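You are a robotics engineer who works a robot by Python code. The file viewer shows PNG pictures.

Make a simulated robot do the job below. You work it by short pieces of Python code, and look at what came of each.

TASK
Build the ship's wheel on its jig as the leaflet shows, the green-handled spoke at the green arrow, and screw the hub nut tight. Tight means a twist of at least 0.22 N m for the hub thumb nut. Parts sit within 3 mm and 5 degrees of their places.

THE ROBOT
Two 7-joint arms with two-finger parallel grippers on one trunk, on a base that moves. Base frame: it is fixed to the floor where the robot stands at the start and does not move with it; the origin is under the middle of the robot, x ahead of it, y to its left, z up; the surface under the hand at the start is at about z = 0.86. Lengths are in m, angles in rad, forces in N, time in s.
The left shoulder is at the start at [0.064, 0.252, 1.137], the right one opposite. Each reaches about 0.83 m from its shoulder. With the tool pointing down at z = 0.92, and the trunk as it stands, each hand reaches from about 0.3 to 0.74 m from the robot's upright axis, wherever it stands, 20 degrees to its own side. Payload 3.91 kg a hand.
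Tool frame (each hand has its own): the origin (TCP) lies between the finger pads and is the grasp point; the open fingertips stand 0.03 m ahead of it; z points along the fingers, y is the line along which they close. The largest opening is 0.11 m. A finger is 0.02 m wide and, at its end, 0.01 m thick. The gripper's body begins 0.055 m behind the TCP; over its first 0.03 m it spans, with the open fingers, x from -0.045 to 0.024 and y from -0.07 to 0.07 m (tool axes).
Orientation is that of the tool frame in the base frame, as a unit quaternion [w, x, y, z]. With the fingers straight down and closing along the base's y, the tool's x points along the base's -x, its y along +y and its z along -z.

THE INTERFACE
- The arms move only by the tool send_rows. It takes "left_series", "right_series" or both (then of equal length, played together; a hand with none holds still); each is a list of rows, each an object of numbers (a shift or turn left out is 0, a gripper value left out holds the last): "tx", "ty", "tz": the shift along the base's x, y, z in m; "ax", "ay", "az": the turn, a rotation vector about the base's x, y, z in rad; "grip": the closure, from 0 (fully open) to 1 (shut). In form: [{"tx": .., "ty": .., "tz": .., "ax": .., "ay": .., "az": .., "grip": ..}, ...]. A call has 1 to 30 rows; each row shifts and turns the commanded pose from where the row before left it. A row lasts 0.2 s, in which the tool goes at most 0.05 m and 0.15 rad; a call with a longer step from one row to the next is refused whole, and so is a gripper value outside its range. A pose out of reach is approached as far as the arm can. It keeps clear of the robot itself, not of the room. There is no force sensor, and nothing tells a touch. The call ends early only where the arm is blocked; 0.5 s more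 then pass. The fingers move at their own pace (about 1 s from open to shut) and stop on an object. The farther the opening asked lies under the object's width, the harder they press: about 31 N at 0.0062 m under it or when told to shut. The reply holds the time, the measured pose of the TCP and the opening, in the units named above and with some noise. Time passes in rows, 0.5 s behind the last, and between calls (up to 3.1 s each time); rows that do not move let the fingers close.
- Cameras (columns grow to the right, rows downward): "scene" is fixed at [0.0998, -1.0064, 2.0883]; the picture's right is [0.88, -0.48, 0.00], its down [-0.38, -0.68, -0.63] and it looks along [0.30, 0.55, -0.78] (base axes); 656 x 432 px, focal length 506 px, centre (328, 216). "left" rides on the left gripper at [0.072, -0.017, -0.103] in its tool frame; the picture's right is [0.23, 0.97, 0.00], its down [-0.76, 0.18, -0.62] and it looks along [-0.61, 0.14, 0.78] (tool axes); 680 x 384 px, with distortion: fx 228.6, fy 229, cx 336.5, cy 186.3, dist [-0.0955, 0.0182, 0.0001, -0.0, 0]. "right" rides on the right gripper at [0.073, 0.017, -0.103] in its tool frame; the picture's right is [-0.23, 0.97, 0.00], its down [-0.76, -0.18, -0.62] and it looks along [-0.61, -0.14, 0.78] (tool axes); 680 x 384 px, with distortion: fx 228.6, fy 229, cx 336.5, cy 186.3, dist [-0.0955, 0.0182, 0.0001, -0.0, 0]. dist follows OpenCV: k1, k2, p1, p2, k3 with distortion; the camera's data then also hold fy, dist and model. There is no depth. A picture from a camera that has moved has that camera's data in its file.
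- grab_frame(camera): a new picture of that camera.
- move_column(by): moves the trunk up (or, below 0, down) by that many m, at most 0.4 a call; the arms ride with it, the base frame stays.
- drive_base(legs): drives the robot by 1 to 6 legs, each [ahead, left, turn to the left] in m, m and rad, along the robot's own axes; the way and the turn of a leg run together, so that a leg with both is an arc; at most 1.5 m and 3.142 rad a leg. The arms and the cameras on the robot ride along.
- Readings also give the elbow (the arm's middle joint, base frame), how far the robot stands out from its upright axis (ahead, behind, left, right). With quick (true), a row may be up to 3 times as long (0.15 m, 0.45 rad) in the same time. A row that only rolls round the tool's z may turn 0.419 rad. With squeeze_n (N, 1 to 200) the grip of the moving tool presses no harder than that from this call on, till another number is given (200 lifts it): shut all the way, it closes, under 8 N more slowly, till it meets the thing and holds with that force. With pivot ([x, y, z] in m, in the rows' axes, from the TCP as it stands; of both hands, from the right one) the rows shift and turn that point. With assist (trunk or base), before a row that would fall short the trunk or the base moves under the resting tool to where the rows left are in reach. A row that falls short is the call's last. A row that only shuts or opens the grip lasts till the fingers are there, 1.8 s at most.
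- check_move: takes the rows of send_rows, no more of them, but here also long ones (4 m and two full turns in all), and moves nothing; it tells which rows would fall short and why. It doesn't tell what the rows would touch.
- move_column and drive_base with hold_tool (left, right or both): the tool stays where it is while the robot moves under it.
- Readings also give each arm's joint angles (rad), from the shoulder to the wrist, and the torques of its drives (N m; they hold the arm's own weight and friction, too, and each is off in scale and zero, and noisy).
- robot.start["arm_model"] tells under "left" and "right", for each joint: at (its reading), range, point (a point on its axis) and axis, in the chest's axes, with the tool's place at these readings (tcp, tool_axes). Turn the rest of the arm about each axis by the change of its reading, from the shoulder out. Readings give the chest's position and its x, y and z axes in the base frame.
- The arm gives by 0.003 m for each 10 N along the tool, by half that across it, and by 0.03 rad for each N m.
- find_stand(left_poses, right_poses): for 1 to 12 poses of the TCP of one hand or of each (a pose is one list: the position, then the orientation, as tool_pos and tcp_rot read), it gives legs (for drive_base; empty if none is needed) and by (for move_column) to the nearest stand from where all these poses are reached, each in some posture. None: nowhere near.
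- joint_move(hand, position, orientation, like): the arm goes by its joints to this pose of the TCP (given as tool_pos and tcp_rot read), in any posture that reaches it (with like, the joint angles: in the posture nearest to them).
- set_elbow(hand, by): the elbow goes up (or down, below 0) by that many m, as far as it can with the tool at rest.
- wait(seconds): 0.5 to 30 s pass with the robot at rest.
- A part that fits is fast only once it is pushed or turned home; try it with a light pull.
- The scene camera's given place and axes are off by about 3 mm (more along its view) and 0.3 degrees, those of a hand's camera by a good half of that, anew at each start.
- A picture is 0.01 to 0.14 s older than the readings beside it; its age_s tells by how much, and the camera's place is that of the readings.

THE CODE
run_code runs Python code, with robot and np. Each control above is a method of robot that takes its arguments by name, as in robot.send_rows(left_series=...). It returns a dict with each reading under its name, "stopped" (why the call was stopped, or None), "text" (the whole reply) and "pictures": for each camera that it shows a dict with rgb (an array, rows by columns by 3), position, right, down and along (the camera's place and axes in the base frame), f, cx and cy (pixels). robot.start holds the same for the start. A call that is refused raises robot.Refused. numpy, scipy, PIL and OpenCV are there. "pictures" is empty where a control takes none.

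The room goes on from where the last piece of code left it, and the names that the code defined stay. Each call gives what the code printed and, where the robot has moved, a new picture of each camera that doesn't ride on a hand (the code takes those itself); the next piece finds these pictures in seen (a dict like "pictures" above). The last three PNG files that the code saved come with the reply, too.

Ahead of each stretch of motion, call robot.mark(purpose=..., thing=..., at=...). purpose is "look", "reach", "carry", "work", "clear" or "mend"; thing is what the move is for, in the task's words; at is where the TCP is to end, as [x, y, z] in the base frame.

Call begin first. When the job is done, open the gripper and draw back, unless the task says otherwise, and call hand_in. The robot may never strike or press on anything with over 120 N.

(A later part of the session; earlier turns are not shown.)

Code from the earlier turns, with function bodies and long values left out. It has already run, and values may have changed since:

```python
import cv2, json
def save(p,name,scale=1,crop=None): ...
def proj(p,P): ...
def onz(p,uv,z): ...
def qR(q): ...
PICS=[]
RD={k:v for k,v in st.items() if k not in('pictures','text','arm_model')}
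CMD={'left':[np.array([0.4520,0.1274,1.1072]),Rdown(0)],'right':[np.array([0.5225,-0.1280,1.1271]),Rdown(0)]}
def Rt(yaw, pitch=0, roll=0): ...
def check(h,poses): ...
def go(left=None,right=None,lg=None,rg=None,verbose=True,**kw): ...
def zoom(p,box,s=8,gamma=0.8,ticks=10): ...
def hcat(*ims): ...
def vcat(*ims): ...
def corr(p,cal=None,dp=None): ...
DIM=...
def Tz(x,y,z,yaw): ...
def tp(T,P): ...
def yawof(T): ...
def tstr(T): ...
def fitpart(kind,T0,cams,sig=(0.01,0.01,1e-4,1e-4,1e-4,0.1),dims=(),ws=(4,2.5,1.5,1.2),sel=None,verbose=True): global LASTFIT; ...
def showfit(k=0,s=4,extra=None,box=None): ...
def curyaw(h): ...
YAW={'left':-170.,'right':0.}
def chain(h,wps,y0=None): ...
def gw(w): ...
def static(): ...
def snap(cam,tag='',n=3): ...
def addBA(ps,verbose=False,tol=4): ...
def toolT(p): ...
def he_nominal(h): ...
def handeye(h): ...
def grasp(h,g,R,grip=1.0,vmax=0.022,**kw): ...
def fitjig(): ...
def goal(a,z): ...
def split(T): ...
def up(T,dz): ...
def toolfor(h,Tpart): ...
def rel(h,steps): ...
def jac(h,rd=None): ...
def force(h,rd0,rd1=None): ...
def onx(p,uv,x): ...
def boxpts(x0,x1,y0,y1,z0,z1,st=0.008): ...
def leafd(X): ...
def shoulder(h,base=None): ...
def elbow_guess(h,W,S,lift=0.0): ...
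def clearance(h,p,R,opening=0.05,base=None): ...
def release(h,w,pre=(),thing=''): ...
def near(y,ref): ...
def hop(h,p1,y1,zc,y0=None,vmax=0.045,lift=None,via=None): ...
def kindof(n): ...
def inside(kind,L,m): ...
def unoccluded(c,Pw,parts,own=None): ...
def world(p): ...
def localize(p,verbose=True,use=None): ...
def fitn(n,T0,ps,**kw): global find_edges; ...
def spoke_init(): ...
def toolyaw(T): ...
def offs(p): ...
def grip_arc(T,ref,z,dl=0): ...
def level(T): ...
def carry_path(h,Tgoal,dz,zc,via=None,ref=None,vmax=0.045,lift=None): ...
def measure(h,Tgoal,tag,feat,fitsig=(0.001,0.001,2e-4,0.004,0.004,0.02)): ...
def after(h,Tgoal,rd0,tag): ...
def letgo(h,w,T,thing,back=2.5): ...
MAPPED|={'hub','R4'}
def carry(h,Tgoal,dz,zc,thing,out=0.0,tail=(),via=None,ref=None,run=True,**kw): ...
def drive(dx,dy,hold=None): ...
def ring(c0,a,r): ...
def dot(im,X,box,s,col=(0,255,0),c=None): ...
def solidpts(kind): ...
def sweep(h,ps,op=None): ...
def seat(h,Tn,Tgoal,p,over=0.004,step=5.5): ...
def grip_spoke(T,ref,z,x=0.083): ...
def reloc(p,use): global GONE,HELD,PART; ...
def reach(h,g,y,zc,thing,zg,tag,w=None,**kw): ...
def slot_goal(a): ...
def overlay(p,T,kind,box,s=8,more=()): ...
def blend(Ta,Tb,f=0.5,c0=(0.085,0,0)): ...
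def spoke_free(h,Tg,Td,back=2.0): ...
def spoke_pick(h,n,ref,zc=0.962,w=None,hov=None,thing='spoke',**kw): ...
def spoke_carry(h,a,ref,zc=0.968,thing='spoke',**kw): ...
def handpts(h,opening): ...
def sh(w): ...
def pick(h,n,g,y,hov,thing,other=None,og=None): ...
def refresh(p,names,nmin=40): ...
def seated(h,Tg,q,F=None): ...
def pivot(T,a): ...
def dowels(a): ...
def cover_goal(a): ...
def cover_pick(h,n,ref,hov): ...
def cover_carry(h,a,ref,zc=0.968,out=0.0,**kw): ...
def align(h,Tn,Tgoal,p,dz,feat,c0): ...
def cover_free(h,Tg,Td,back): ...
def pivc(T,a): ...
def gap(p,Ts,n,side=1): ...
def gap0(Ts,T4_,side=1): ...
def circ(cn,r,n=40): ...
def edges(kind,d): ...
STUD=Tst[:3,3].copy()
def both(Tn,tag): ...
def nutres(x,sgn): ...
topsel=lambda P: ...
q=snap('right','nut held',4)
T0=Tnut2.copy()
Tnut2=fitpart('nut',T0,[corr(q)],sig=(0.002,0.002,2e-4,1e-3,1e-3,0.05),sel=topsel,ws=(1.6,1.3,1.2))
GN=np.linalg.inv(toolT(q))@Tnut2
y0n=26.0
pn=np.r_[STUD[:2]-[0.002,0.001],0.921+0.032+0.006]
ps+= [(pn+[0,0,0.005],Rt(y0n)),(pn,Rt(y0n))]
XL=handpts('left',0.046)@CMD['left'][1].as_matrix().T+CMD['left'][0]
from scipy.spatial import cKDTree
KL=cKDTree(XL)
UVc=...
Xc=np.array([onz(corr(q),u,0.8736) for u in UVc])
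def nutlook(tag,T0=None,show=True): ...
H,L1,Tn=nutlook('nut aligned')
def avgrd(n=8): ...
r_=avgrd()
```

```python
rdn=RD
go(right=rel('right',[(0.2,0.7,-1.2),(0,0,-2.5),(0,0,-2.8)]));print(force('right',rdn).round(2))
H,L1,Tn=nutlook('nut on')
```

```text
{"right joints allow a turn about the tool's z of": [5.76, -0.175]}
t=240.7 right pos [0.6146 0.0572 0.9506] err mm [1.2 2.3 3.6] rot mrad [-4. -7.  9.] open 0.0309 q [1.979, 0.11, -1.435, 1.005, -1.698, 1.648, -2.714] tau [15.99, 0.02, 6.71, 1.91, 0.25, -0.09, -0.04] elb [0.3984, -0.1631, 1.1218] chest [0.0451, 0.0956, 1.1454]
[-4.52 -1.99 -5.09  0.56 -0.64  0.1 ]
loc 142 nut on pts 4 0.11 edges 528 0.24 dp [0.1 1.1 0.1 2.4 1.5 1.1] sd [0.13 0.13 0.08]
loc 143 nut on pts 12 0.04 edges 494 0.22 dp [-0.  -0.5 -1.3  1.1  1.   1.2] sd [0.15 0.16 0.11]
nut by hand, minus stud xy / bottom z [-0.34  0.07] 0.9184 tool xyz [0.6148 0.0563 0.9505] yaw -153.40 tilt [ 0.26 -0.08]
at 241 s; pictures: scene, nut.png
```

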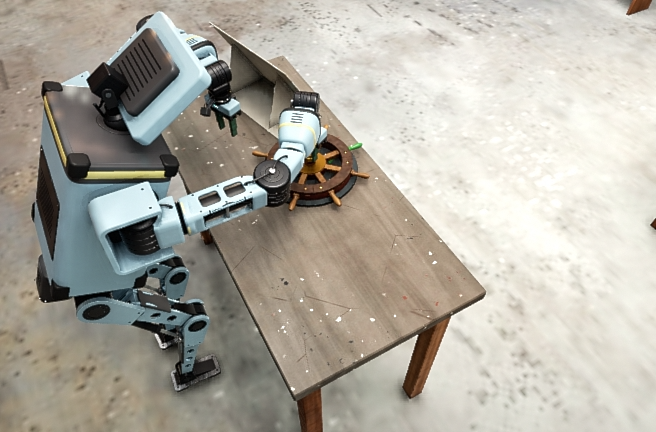

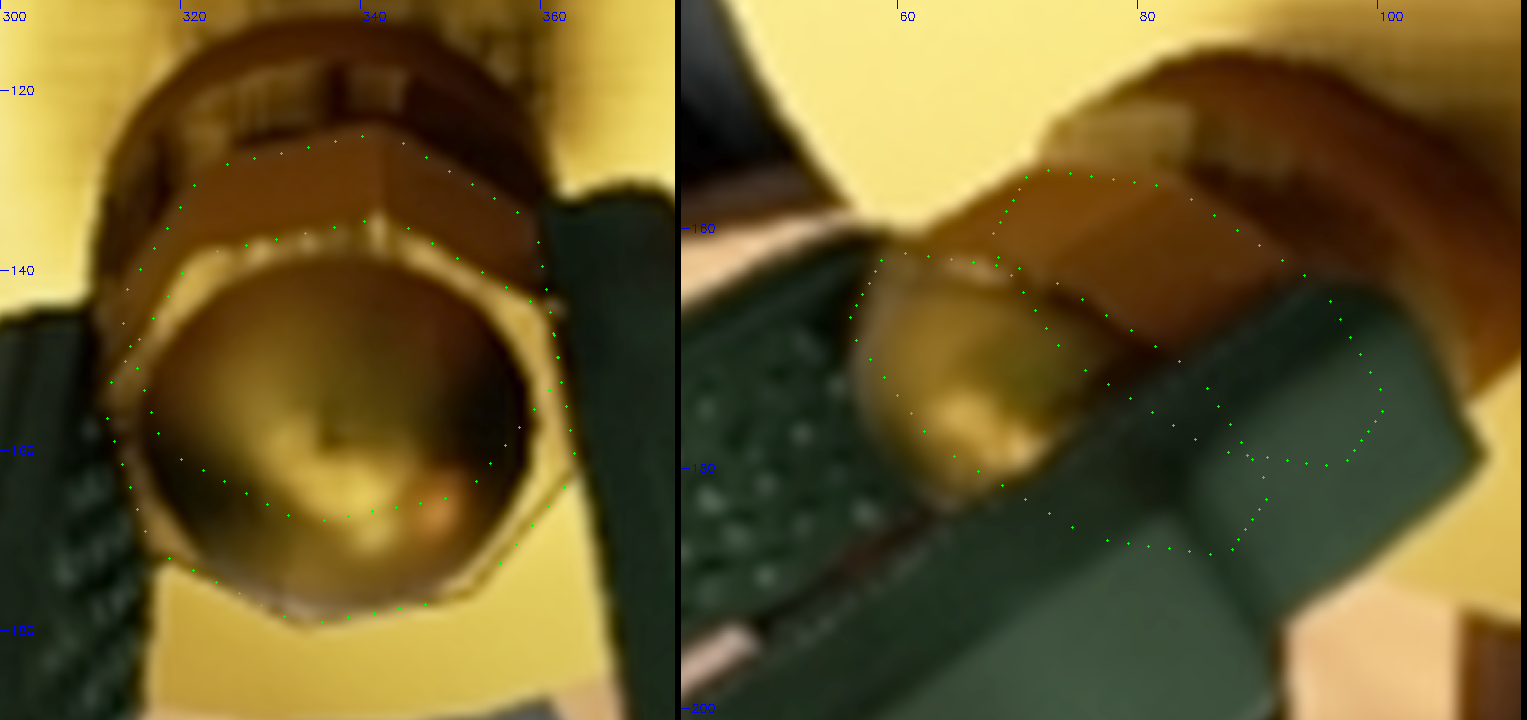

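```python
robot.mark(purpose='work',thing='hub nut',at=[float(STUD[0]),float(STUD[1]),0.9425])
TURN=0.0;NLOG=[]
def nutlog(tag,look=True,show=True):
    f=force('right',rdn);t7=RD['right_joint torques'][6];e=(qR(RD['right_tcp_rot'])*CMD['right'][1].inv()).as_rotvec()[2]
    z=None
    if look:
        H,L,T=nutlook(tag,show=show);z=T[2,3]
    NLOG.append((TURN,z,t7,e,f[2],RD['right_tool_pos'][2],CMD['right'][0][2]));print('turn %.1f z %s tau7 %.2f lag %.1f mrad'%(TURN,None if z is None else round(z,4),t7,e*1000),'wrench',f.round(2),'open',RD['right_opening'])
def roll(degs,pre=None,**kw):
    global TURN
    st_=([pre] if pre else [])+[(0,0,0,-d) for d in degs]
    r=go(right=rel('right',st_),**kw);YAW['right']-=sum(degs);TURN+=sum(degs);return r
roll([8,14.5,22.5,22.5,22.5,22.5],pre=(0,0,-0.8));nutlog('screw1')
```

```text
{"right joints allow a turn about the tool's z of": [3.84, -2.094]}
t=242.6 right pos [0.6143 0.0561 0.9505] err mm [0.9 1.2 4.3] rot mrad [-4.  7.  8.] open 0.0309 q [1.953, 0.103, -1.381, 0.993, -1.74, 1.682, -0.763] tau [17.13, -0.56, 7.54, 2.46, 0.09, -0.66, 0.05] elb [0.3988, -0.1585, 1.1123] chest [0.0451, 0.0955, 1.1453]
loc 144 screw1 pts 5 0.50 edges 561 0.40 dp [-0.1 -0.6 -0.8 -0.3  3.2  2.4] sd [0.15 0.13 0.09]
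loc 145 screw1 pts 12 0.08 edges 492 0.21 dp [-0.2 -0.5 -1.1  1.   1.   1. ] sd [0.14 0.16 0.11]
nut by hand, minus stud xy / bottom z [-0.34  0.05] 0.9178 tool xyz [0.6139 0.0559 0.9498] yaw 94.16 tilt [-0.49 -0.33]
turn 112.5 z 0.9178 tau7 0.05 lag 8.2 mrad wrench [-6.84 -1.73 -3.76  0.86 -1.55  0.  ] open 0.0309
at 243 s; pictures: scene, nut.png
```

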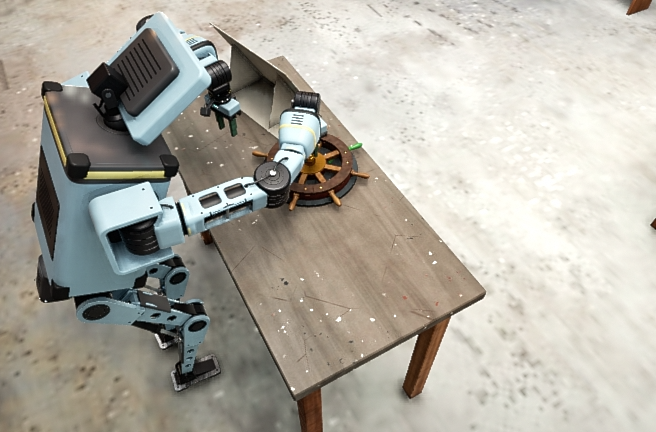

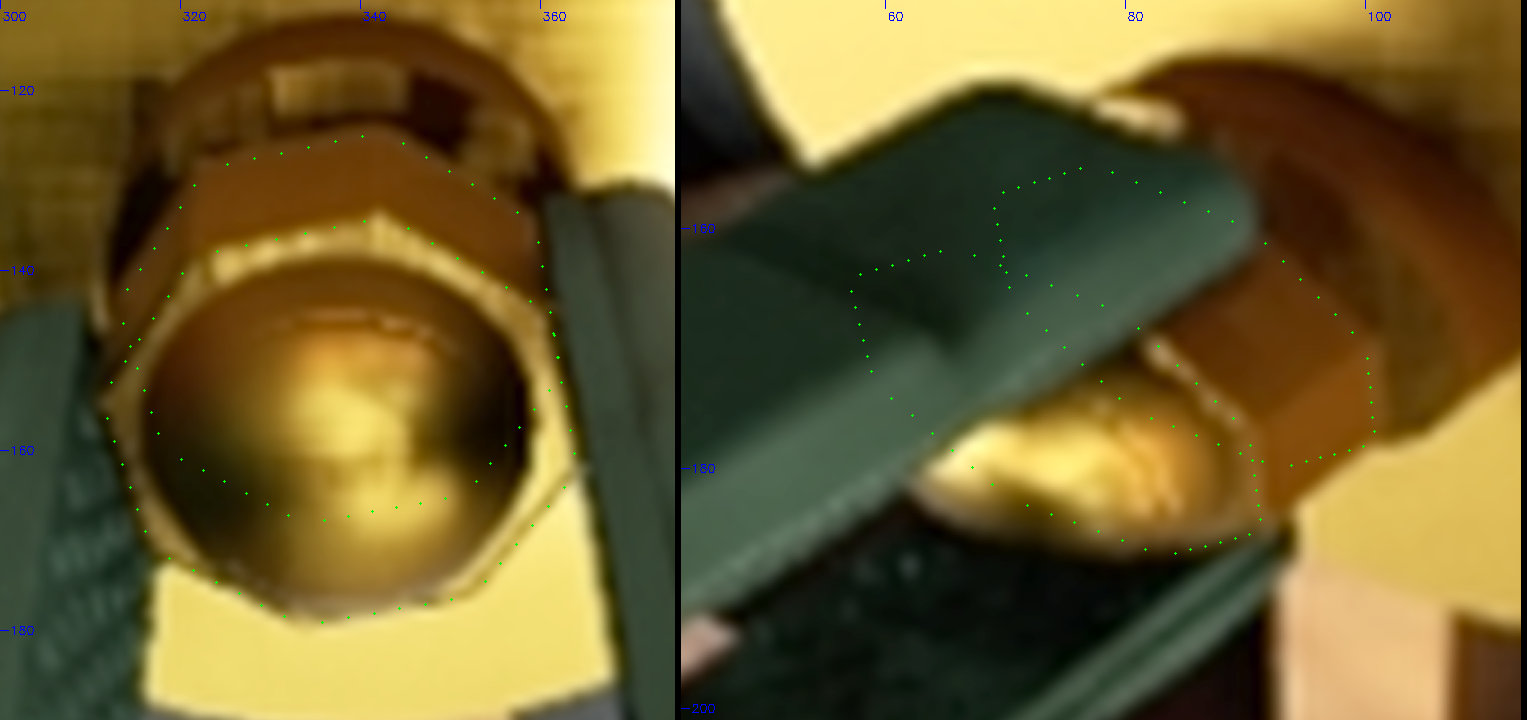

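```python
MAPPED.discard('plate')
roll([22.5]*9,pre=(0,0,-1.0));nutlog('screw2')
```

```text
{"right joints allow a turn about the tool's z of": [0.349, -5.76]}
t=245.0 right pos [0.6151 0.0578 0.9496] err mm [1.7 2.9 4.4] rot mrad [ 3. -8.  8.] open 0.0309 q [1.841, 0.079, -1.161, 1.014, -1.957, 1.782, 2.747] tau [17.14, 0.59, 5.31, 2.66, -0.28, 0.23, 0.09] elb [0.3914, -0.1511, 1.0827] chest [0.0455, 0.0965, 1.1463]
loc 146 screw2 pts 7 0.13 edges 485 0.36 dp [ 0.5  0.5 -0.7 -0.9  0.6  4. ] sd [0.14 0.11 0.08]
loc 147 screw2 pts 12 0.06 edges 469 0.20 dp [-0.1 -0.4 -1.2  1.   1.   1.1] sd [0.14 0.16 0.11]
nut by hand, minus stud xy / bottom z [-0.49 -0.01] 0.9169 tool xyz [0.6145 0.0567 0.9489] yaw -108.17 tilt [0.37 0.16]
turn 315.0 z 0.9169 tau7 0.09 lag 7.8 mrad wrench [-13.53  -5.3   -4.77   0.58  -2.56  -0.04] open 0.0309
at 245 s; pictures: scene, nut.png
```

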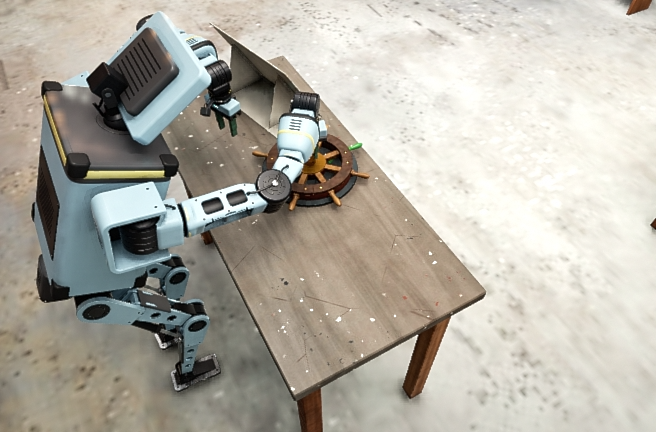

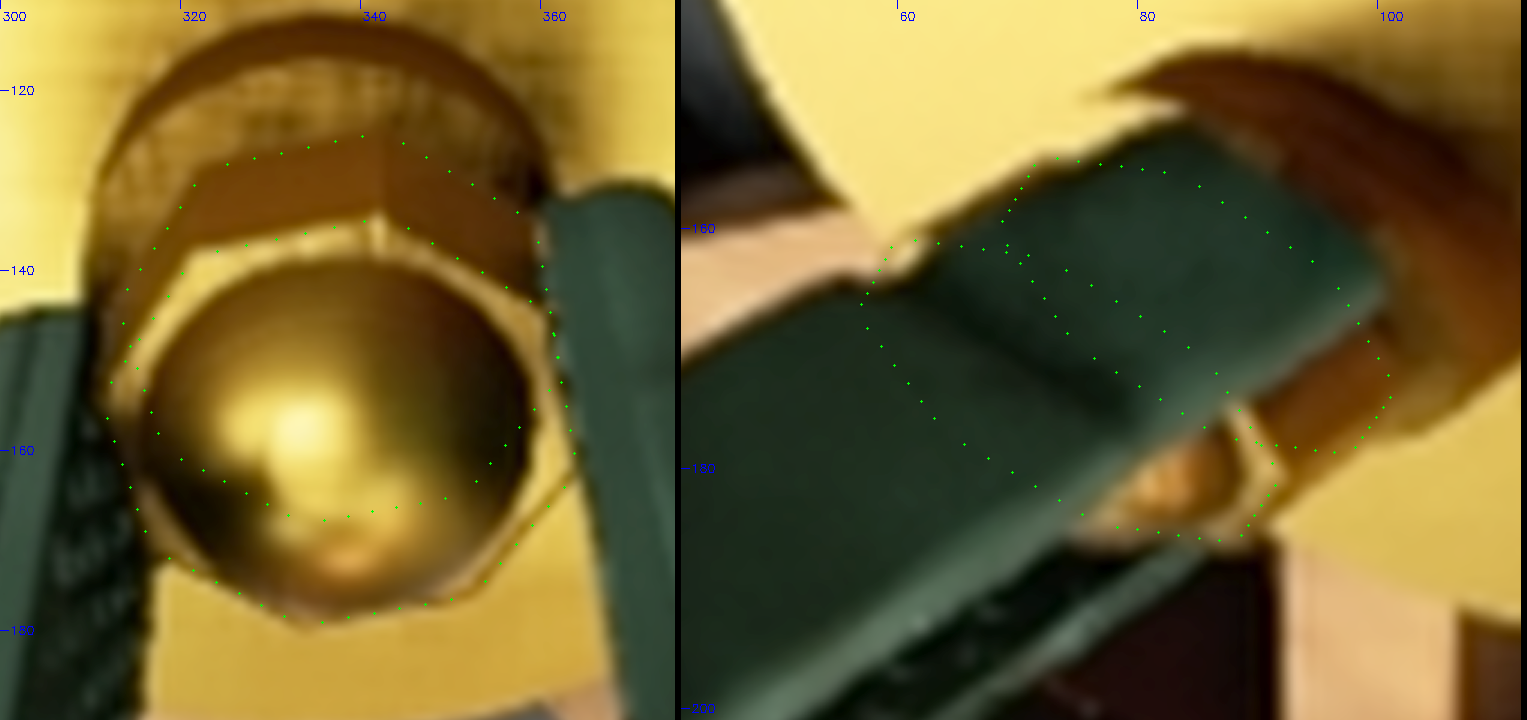

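```python
def windback(deg=315,pre=(0,0,0),w=0.042):
    n=int(np.ceil(deg/22.6));st_=([pre] if any(pre) else [])+[(0,0,0)]+[(0,0,0,deg/n)]*n
    g=[None]*(len(st_)-n-1)+[gw(w)]+[None]*n
    r=go(right=rel('right',st_),rg=g);YAW['right']+=deg;return r
windback(315,pre=(0,0.5,3.1))
def nutfree(tag,zb):
    H=snap('right',tag,4);localize(H);L=snap('left',tag,4);localize(L)
    Tt=toolT(H);T0=Tz(STUD[0]-0.0003,STUD[1],zb,yawof(Tt@GN))
    T=fitpart('nut',T0,[corr(H),corr(L)],sig=(0.0007,0.0007,0.001,1e-3,1e-3,0.05),sel=topsel,ws=(1.6,1.3,1.2))
    print('nut in tool',tstr(np.linalg.inv(Tt)@T),'tool',tstr(Tt))
    u=proj(corr(L),np.array([[STUD[0],STUD[1],0.924]]))[0].round().astype(int)
    save(hcat(overlay(H,T,'nut',(300,110,375,190),9),overlay(L,T,'nut',(u[0]-35,u[1]-32,u[0]+35,u[1]+28),12)),'nut.png');return H,L,T
H,L1,Tn=nutfree('regrip1',0.9169)
```

```text
{"right joints allow a turn about the tool's z of": [5.76, -0.175]}
t=248.8 right pos [0.6148 0.0557 0.9501] err mm [1.4 0.3 1.8] rot mrad [ -2. -11.  14.] open 0.0419 q [1.988, 0.117, -1.459, 1.016, -1.679, 1.628, -2.716] tau [18.56, 0.0, 7.81, 1.99, 0.1, -0.03, 0.1] elb [0.3986, -0.1657, 1.1196] chest [0.0457, 0.0964, 1.1463]
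loc 148 regrip1 pts 4 0.35 edges 458 0.23 dp [ 0.1  0.1 -0.3  0.9  0.4 -2.4] sd [0.14 0.15 0.08]
loc 149 regrip1 pts 12 0.04 edges 415 0.21 dp [-0.3 -0.4 -1.2  0.9  0.9  1. ] sd [0.15 0.16 0.11]
nut xyz [0.614  0.0562 0.918 ] yaw 71.64 tilt [-0.  0.] n 60 med px 0.17 sd [ 0.19  0.09  0.29  1.    0.99 17.46] 
nut in tool xyz [ 0.0007 -0.0001  0.0319] yaw 135.13 tilt [-0.57 -0.17] tool xyz [0.6143 0.0565 0.9499] yaw -153.23 tilt [0.59 0.11]
at 249 s; pictures: scene, nut.png
```

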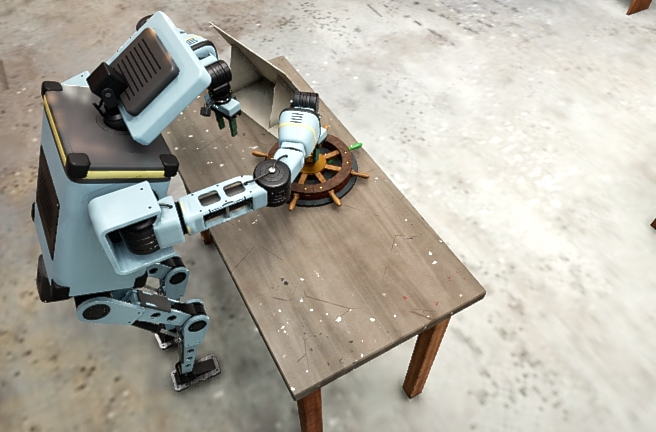

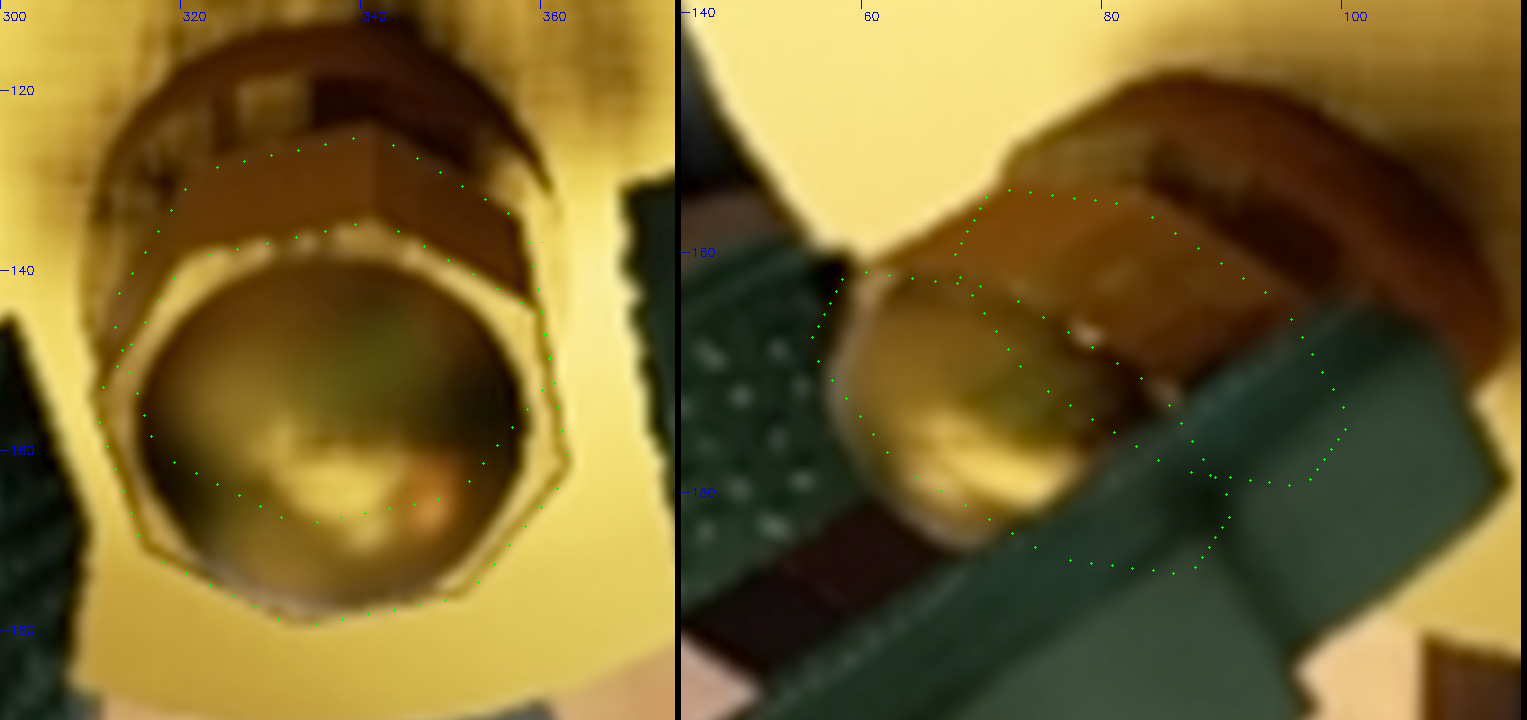

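```python
A_=PICS[143];B_=PICS[149];box=(50,140,112,192)
za=zoom(A_,box,12);zb_=zoom(B_,box,12)
ga=cv2.cvtColor(za,cv2.COLOR_RGB2GRAY);gb=cv2.cvtColor(zb_,cv2.COLOR_RGB2GRAY)
save(vcat(hcat(za,zb_),hcat(np.dstack([ga,gb,gb]),zoom(PICS[141],box,12))),'a.png')
c_=corr(B_);X=np.array([[0.614,0.056,0.918]]);print([(proj(c_,X+np.array(e)*1e-3)-proj(c_,X)).round(2) for e in([1,0,0],[0,1,0],[0,0,1])])
```

```text
[array([[0.03, 0.63]]), array([[1.  , 0.44]]), array([[-0.78,  0.52]])]
at 249 s; pictures: a.png
```

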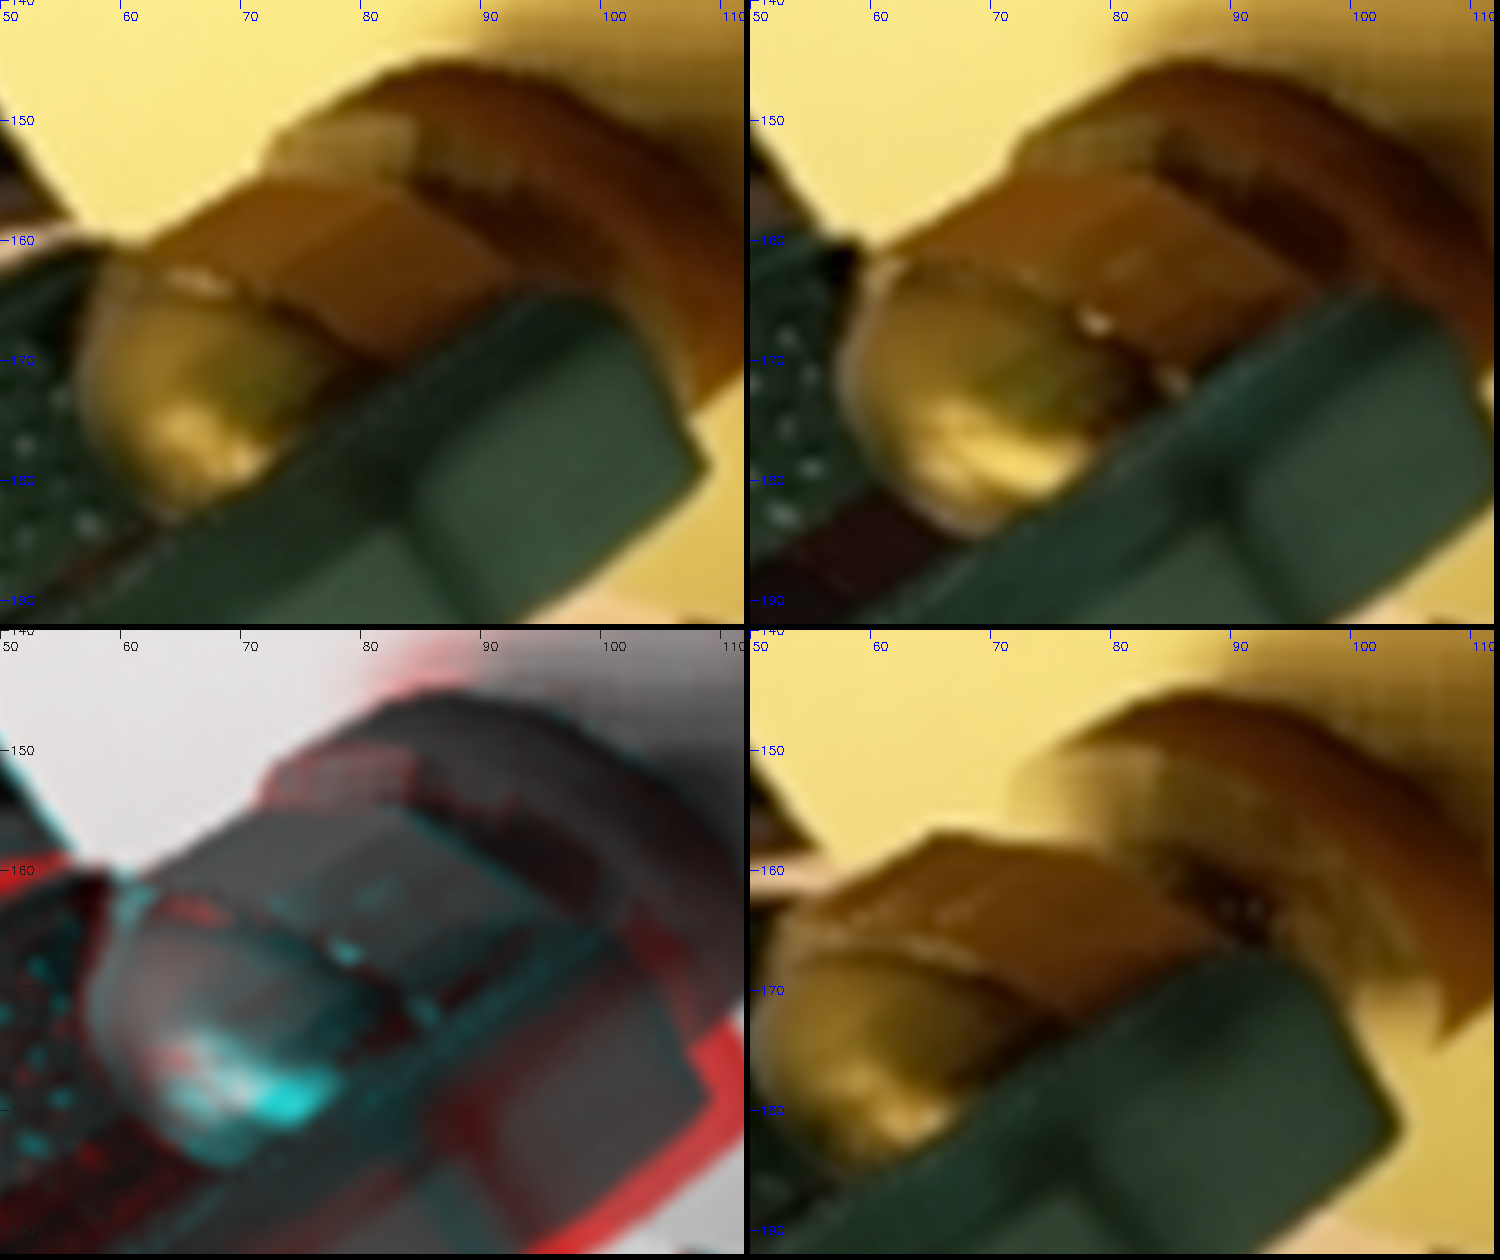

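```python
def stroke(degs,feed):
    global TURN
    st_=[(0,0,0),(0,0,-feed)]+[(0,0,0,-d) for d in degs]
    r=go(right=rel('right',st_),rg=[1.0]);YAW['right']-=sum(degs);TURN+=sum(degs);return r
stroke([22.5]*14,3.0);nutlog('screw3',show=False)
windback(315,pre=(0,0,2.0));H,L1,Tn=nutfree('regrip2',0.916)
def cmpL(i,j):
    box=(50,140,112,192);za=zoom(PICS[i],box,10);zb_=zoom(PICS[j],box,10);ga=cv2.cvtColor(za,cv2.COLOR_RGB2GRAY);gb=cv2.cvtColor(zb_,cv2.COLOR_RGB2GRAY)
    save(hcat(za,zb_),'cmp.png')
cmpL(149,L1['id'])
```

```text
{"right joints allow a turn about the tool's z of": [0.349, -5.76]}
t=252.7 right pos [0.6135 0.0577 0.9484] err mm [0.1 2.3 3.1] rot mrad [ 5. -7.  3.] open 0.031 q [1.847, 0.084, -1.166, 1.018, -1.948, 1.778, 2.756] tau [17.08, -0.16, 6.64, 3.71, -0.01, -0.05, 0.07] elb [0.3964, -0.1553, 1.0826] chest [0.0456, 0.0968, 1.1453]
loc 150 screw3 pts 7 0.17 edges 478 0.33 dp [-0.9 -0.1 -0.   0.7  2.   6.5] sd [0.13 0.11 0.08]
loc 151 screw3 pts 12 0.06 edges 472 0.21 dp [-0.5 -0.3 -1.1  0.9  1.1  1. ] sd [0.14 0.16 0.11]
nut by hand, minus stud xy / bottom z [-0.55  0.04] 0.9166 tool xyz [0.6145 0.0567 0.9486] yaw -108.39 tilt [0.35 0.33]
turn 630.0 z 0.9166 tau7 0.07 lag 3.4 mrad wrench [-18.75  -6.6   -3.86   1.25  -3.51  -0.03] open 0.031
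{"right joints allow a turn about the tool's z of": [5.76, -0.175]}
t=256.5 right pos [0.6144 0.0578 0.9499] err mm [1.  2.4 2.6] rot mrad [ 2. -8. 12.] open 0.0422 q [1.99, 0.117, -1.456, 1.012, -1.676, 1.63, -2.714] tau [18.63, 0.43, 7.45, 1.66, 0.03, -0.08, -0.01] elb [0.3981, -0.1625, 1.1215] chest [0.0457, 0.0968, 1.1453]
loc 152 regrip2 pts 4 0.46 edges 452 0.26 dp [-1.   0.7  0.6  1.7  0.7 -4. ] sd [0.14 0.14 0.08]
loc 153 regrip2 pts 12 0.05 edges 418 0.22 dp [-0.3 -0.5 -1.1  1.   1.   0.9] sd [0.15 0.17 0.11]
nut xyz [0.6138 0.0562 0.917 ] yaw 71.28 tilt [0. 0.] n 62 med px 0.17 sd [ 0.17  0.08  0.26  1.    0.99 15.67] 
nut in tool xyz [0.0015 0.     0.0321] yaw 135.18 tilt [-0.47  0.08] tool xyz [0.6149 0.0567 0.9491] yaw -153.54 tilt [0.38 0.28]
at 256 s; pictures: scene, nut.png, cmp.png
```

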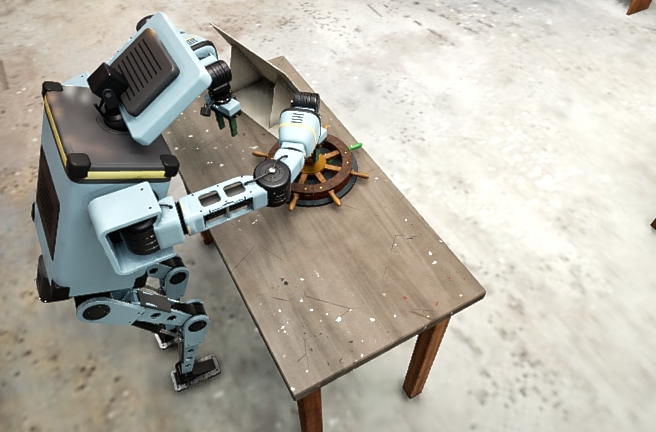

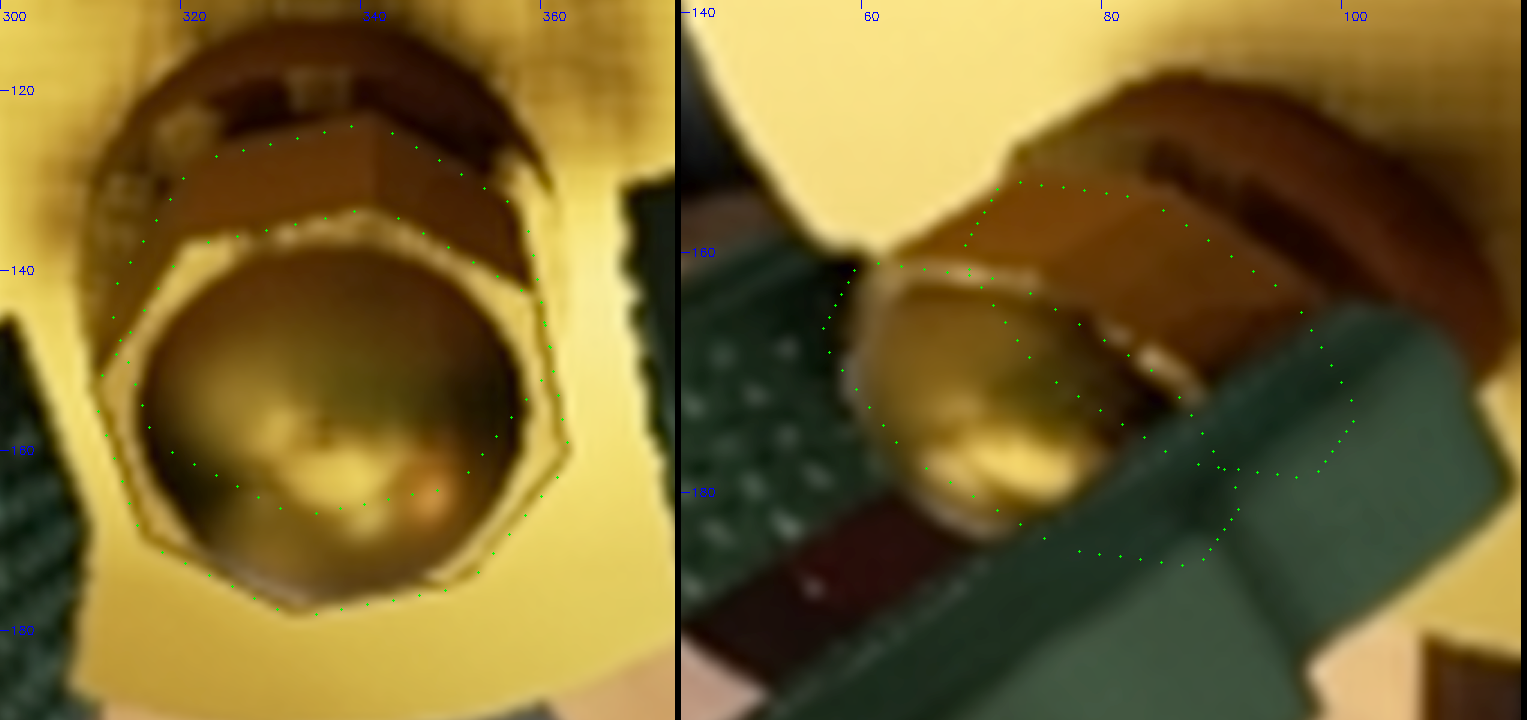

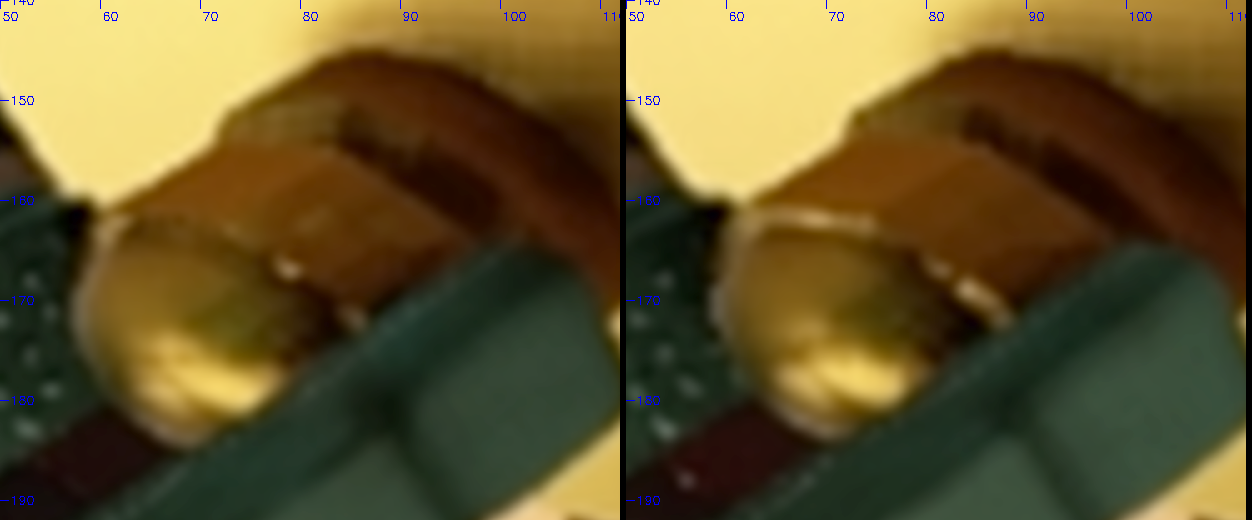

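```python
def nutz(L,z0,show=True):
    """height of the nut's underside from its near bottom edges and its left outline, in the left camera"""
    c_=corr(L);g=cv2.GaussianBlur(L['rgb'].astype(np.float32).sum(2),(0,0),0.6);g=np.log(g+30)
    return g
def track(i,j,poly):
    s=8;box=(45,135,115,195)
    A=zoom(PICS[i],box,s,1,0).astype(np.float32);B=zoom(PICS[j],box,s,1,0).astype(np.float32)
    m=np.zeros(A.shape[:2],np.uint8);cv2.fillPoly(m,[((np.array(poly)-box[:2])*s).astype(np.int32)],1)
    A=np.log(A+20);B=np.log(B+20);ys,xs=np.nonzero(m);a=A[ys,xs];a=a-a.mean(0);best=[]
    for dz in np.arange(-1,9,0.1):
        du,dv=0.78*dz*s,-0.52*dz*s
        b=cv2.remap(B,(xs+du).astype(np.float32)[:32000,None],(ys+dv).astype(np.float32)[:32000,None],cv2.INTER_LINEAR)[:,0];b=b-b.mean(0)
        best.append(((a*b).sum()/np.sqrt((a*a).sum()*(b*b).sum()),dz))
    return max(best)
dome=[(55,165),(62,166),(66,172),(66,182),(60,184),(55,176)];edge=[(74,152.5),(84,153.5),(92,160),(90,163),(82,159),(74,157.5)]
for j in(149,153): print(j,track(143,j,dome),track(143,j,edge))
DIM['nut']['h']
T=Tz(0.6141,0.0563,0.9158,71.3)
save(hcat(overlay(H,T,'nut',(300,110,375,190),9),overlay(L1,T,'nut',(50,140,112,192),13)),'nut.png')
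```

```text
149 (np.float32(0.9049773), np.float64(0.8999999999999995)) (np.float32(0.89135957), np.float64(0.9999999999999996))
153 (np.float32(0.86032623), np.float64(2.499999999999999)) (np.float32(0.78125626), np.float64(2.499999999999999))
at 256 s; pictures: nut.png
```

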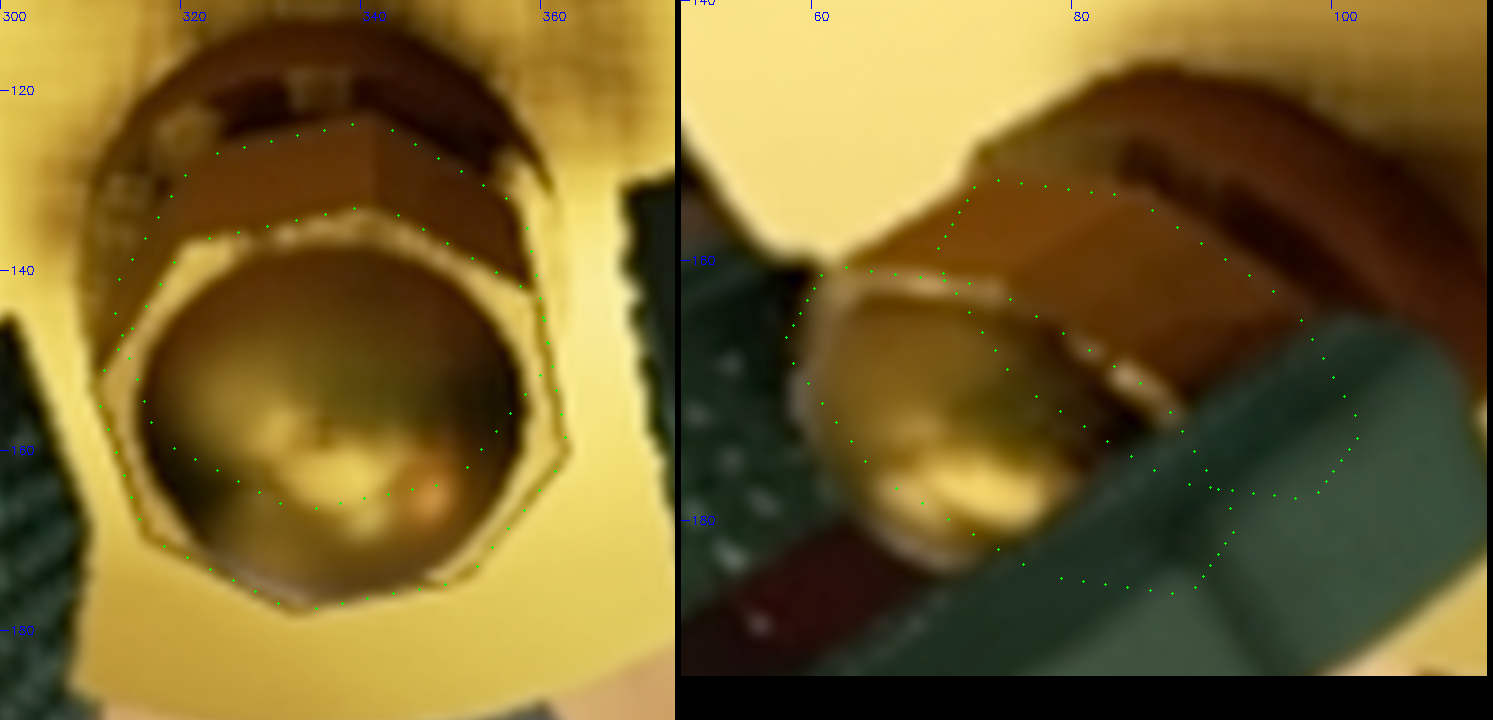

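```python
stroke([22.5]*14,2.6);nutlog('screw4',look=False)
assert abs(RD['right_joint torques'][6])<0.25
windback(315,pre=(-0.4,-0.2,1.1))
stroke([22.5]*14,2.6);nutlog('screw5',look=False)
assert abs(RD['right_joint torques'][6])<0.25
windback(315,pre=(0,0,1.1));H,L1,Tn=nutfree('regrip4',0.9128)
print(track(143,L1['id'],dome),track(153,L1['id'],np.array(dome)+[2,-1.3]),track(153,L1['id'],np.array(edge)+[2,-1.3]));cmpL(153,L1['id'])
```

```text
{"right joints allow a turn about the tool's z of": [0.349, -5.76]}
t=260.6 right pos [0.6142 0.0564 0.948 ] err mm [0.8 1.  3.3] rot mrad [ 7. -3.  5.] open 0.0308 q [1.836, 0.077, -1.155, 1.005, -1.962, 1.782, 2.745] tau [17.55, 0.47, 6.25, 3.83, -0.46, -0.3, 0.08] elb [0.3958, -0.1553, 1.0821] chest [0.0437, 0.0966, 1.1462]
turn 945.0 z None tau7 0.08 lag 5.0 mrad wrench [-20.38  -8.07  -4.22   1.4   -4.33  -0.04] open 0.0308
{"right joints allow a turn about the tool's z of": [5.76, -0.175]}
t=264.3 right pos [0.6145 0.0578 0.9481] err mm [1.5 2.6 2.3] rot mrad [-1. -6. 10.] open 0.0421 q [1.981, 0.115, -1.459, 1.012, -1.679, 1.627, -2.714] tau [18.85, 0.29, 7.45, 1.65, -0.01, -0.02, 0.06] elb [0.3956, -0.1648, 1.1184] chest [0.0441, 0.0966, 1.1462]
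{"right joints allow a turn about the tool's z of": [0.349, -5.76]}
t=268.2 right pos [0.615  0.056  0.9456] err mm [2.  0.8 2.4] rot mrad [ 3. -5.  5.] open 0.0311 q [1.838, 0.082, -1.166, 1.014, -1.955, 1.777, 2.751] tau [16.77, -0.73, 6.49, 3.25, 0.16, 0.02, 0.08] elb [0.3924, -0.1537, 1.0834] chest [0.0437, 0.0962, 1.1454]
turn 1260.0 z None tau7 0.08 lag 5.0 mrad wrench [-14.76  -3.97  -3.98   0.81  -2.57  -0.03] open 0.0311
{"right joints allow a turn about the tool's z of": [5.76, -0.175]}
t=271.9 right pos [0.6155 0.0559 0.9461] err mm [2.5 0.7 1.8] rot mrad [ 1. -4. 10.] open 0.0421 q [1.983, 0.115, -1.463, 1.011, -1.677, 1.625, -2.716] tau [18.73, -0.11, 7.53, 0.92, 0.01, -0.05, 0.09] elb [0.3997, -0.1653, 1.1208] chest [0.0438, 0.0963, 1.1453]
loc 154 regrip4 pts 4 1.11 edges 440 0.40 dp [-0.5  0.1 -0.2  1.6  0.3 -4.9] sd [0.15 0.15 0.09]
loc 155 regrip4 pts 12 0.06 edges 410 0.22 dp [-0.3 -0.5 -1.1  1.   1.   1. ] sd [0.15 0.16 0.11]
nut xyz [0.6135 0.0563 0.9137] yaw 71.36 tilt [-0.  0.] n 62 med px 0.18 sd [ 0.2   0.08  0.32  1.    1.   15.3 ] 
nut in tool xyz [0.0008 0.0006 0.0323] yaw 135.09 tilt [-0.32 -0.13] tool xyz [0.6143 0.0561 0.946 ] yaw -153.55 tilt [0.35 0.03]
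(np.float32(0.8524882), np.float64(5.899999999999999)) (np.float32(0.9531503), np.float64(3.499999999999999)) (np.float32(0.8640921), np.float64(2.2999999999999994))
at 272 s; pictures: scene, nut.png, cmp.png
```

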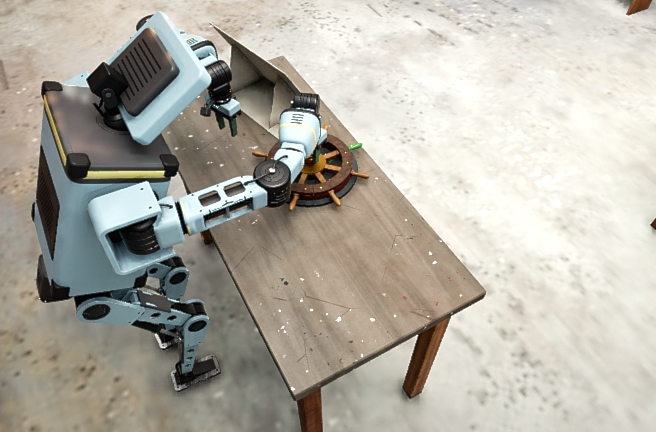

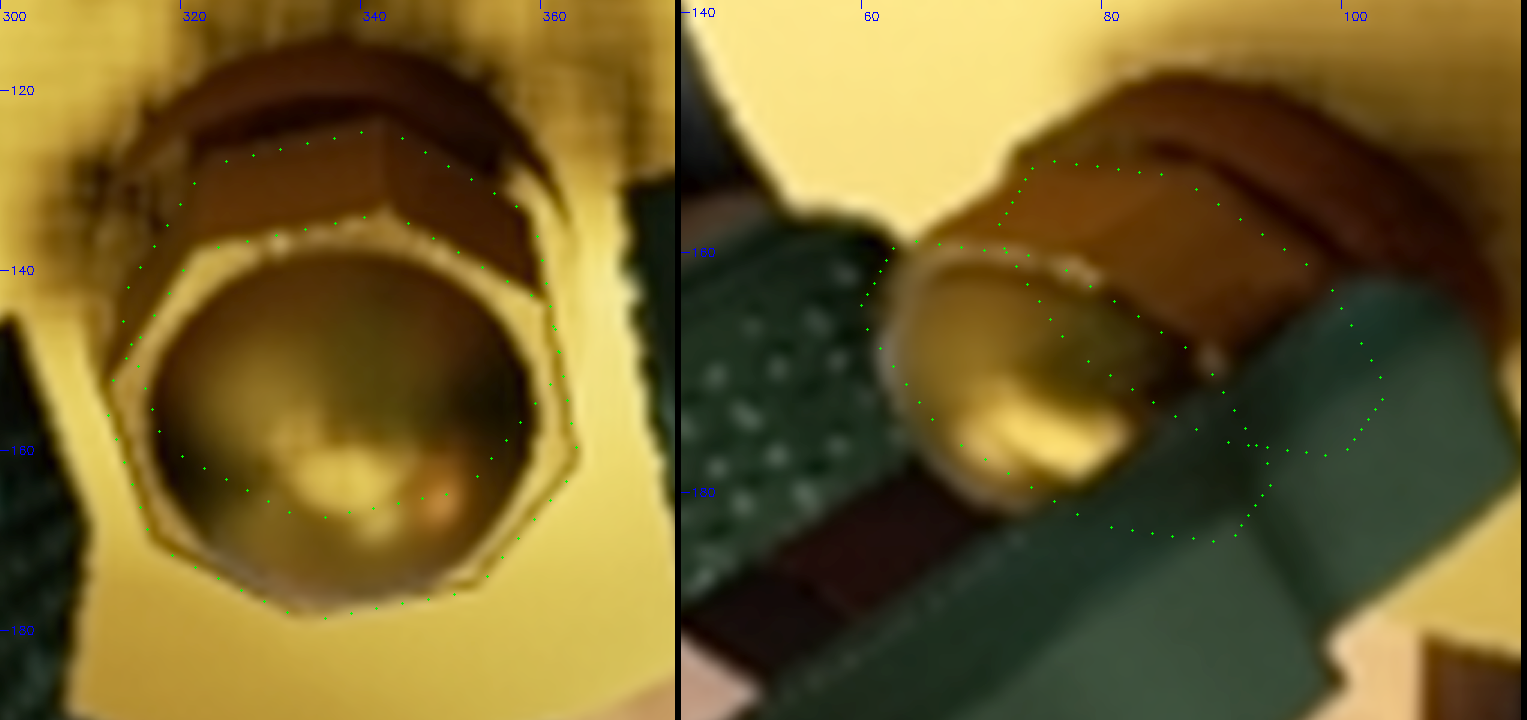

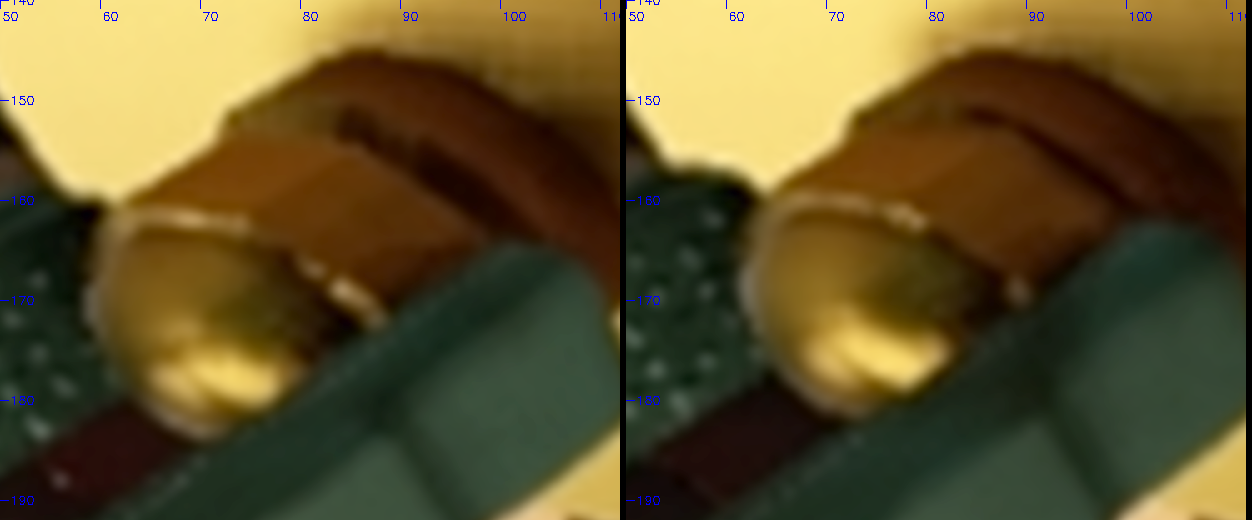

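```python
stroke([22.5]*10,2.4);nutlog('s',look=False)
for k in range(2):
    if RD['right_joint torques'][6]>0.17 or NLOG[-1][3]>0.016: break
    roll([22.5]*2);nutlog('s',look=False)
print(YAW['right'])
```

```text
{"right joints allow a turn about the tool's z of": [1.92, -4.189]}
t=275.0 right pos [0.6135 0.0565 0.9445] err mm [0.5 1.3 2.6] rot mrad [ 6.  1. 22.] open 0.0335 q [1.901, 0.103, -1.299, 1.011, -1.822, 1.71, 1.183] tau [17.83, -0.29, 7.54, 2.62, 0.04, -0.35, 0.63] elb [0.3964, -0.1584, 1.1] chest [0.0437, 0.0962, 1.1452]
turn 1485.0 z None tau7 0.63 lag 22.4 mrad wrench [-11.18  -2.79  -2.23   0.84  -2.16  -0.59] open 0.0335
-199.0
at 275 s; pictures: scene
```

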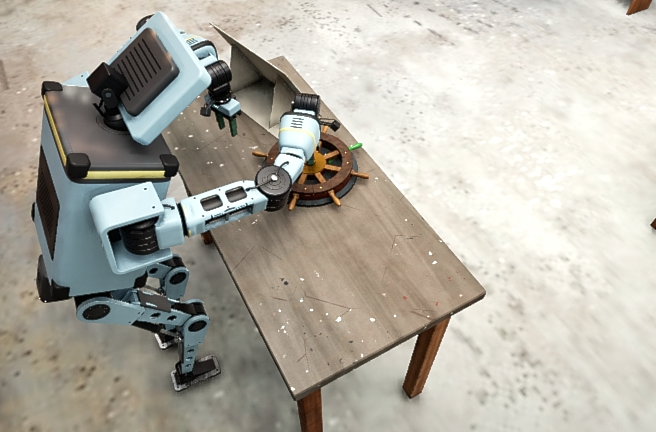

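```python
H=snap('right','tight',4);localize(H);L1=snap('left','tight',4);localize(L1)
save(hcat(zoom(H,(290,105,385,195),8),zoom(L1,(45,130,125,195),11)),'a.png');save(H,'b.png',1.5);print(tstr(toolT(H)))
```

```text
loc 156 tight pts 2 0.60 edges 333 0.44 dp [-1.8  0.3  0.   0.4 -0.7  2.4] sd [0.18 0.2  0.09]
loc 157 tight pts 12 0.09 edges 443 0.37 dp [-0.1 -0.5 -0.7  0.3  1.7  1. ] sd [0.16 0.17 0.12]
xyz [0.6134 0.0563 0.9446] yaw -17.65 tilt [-0.18  0.4 ]
at 275 s; pictures: a.png, b.png
```

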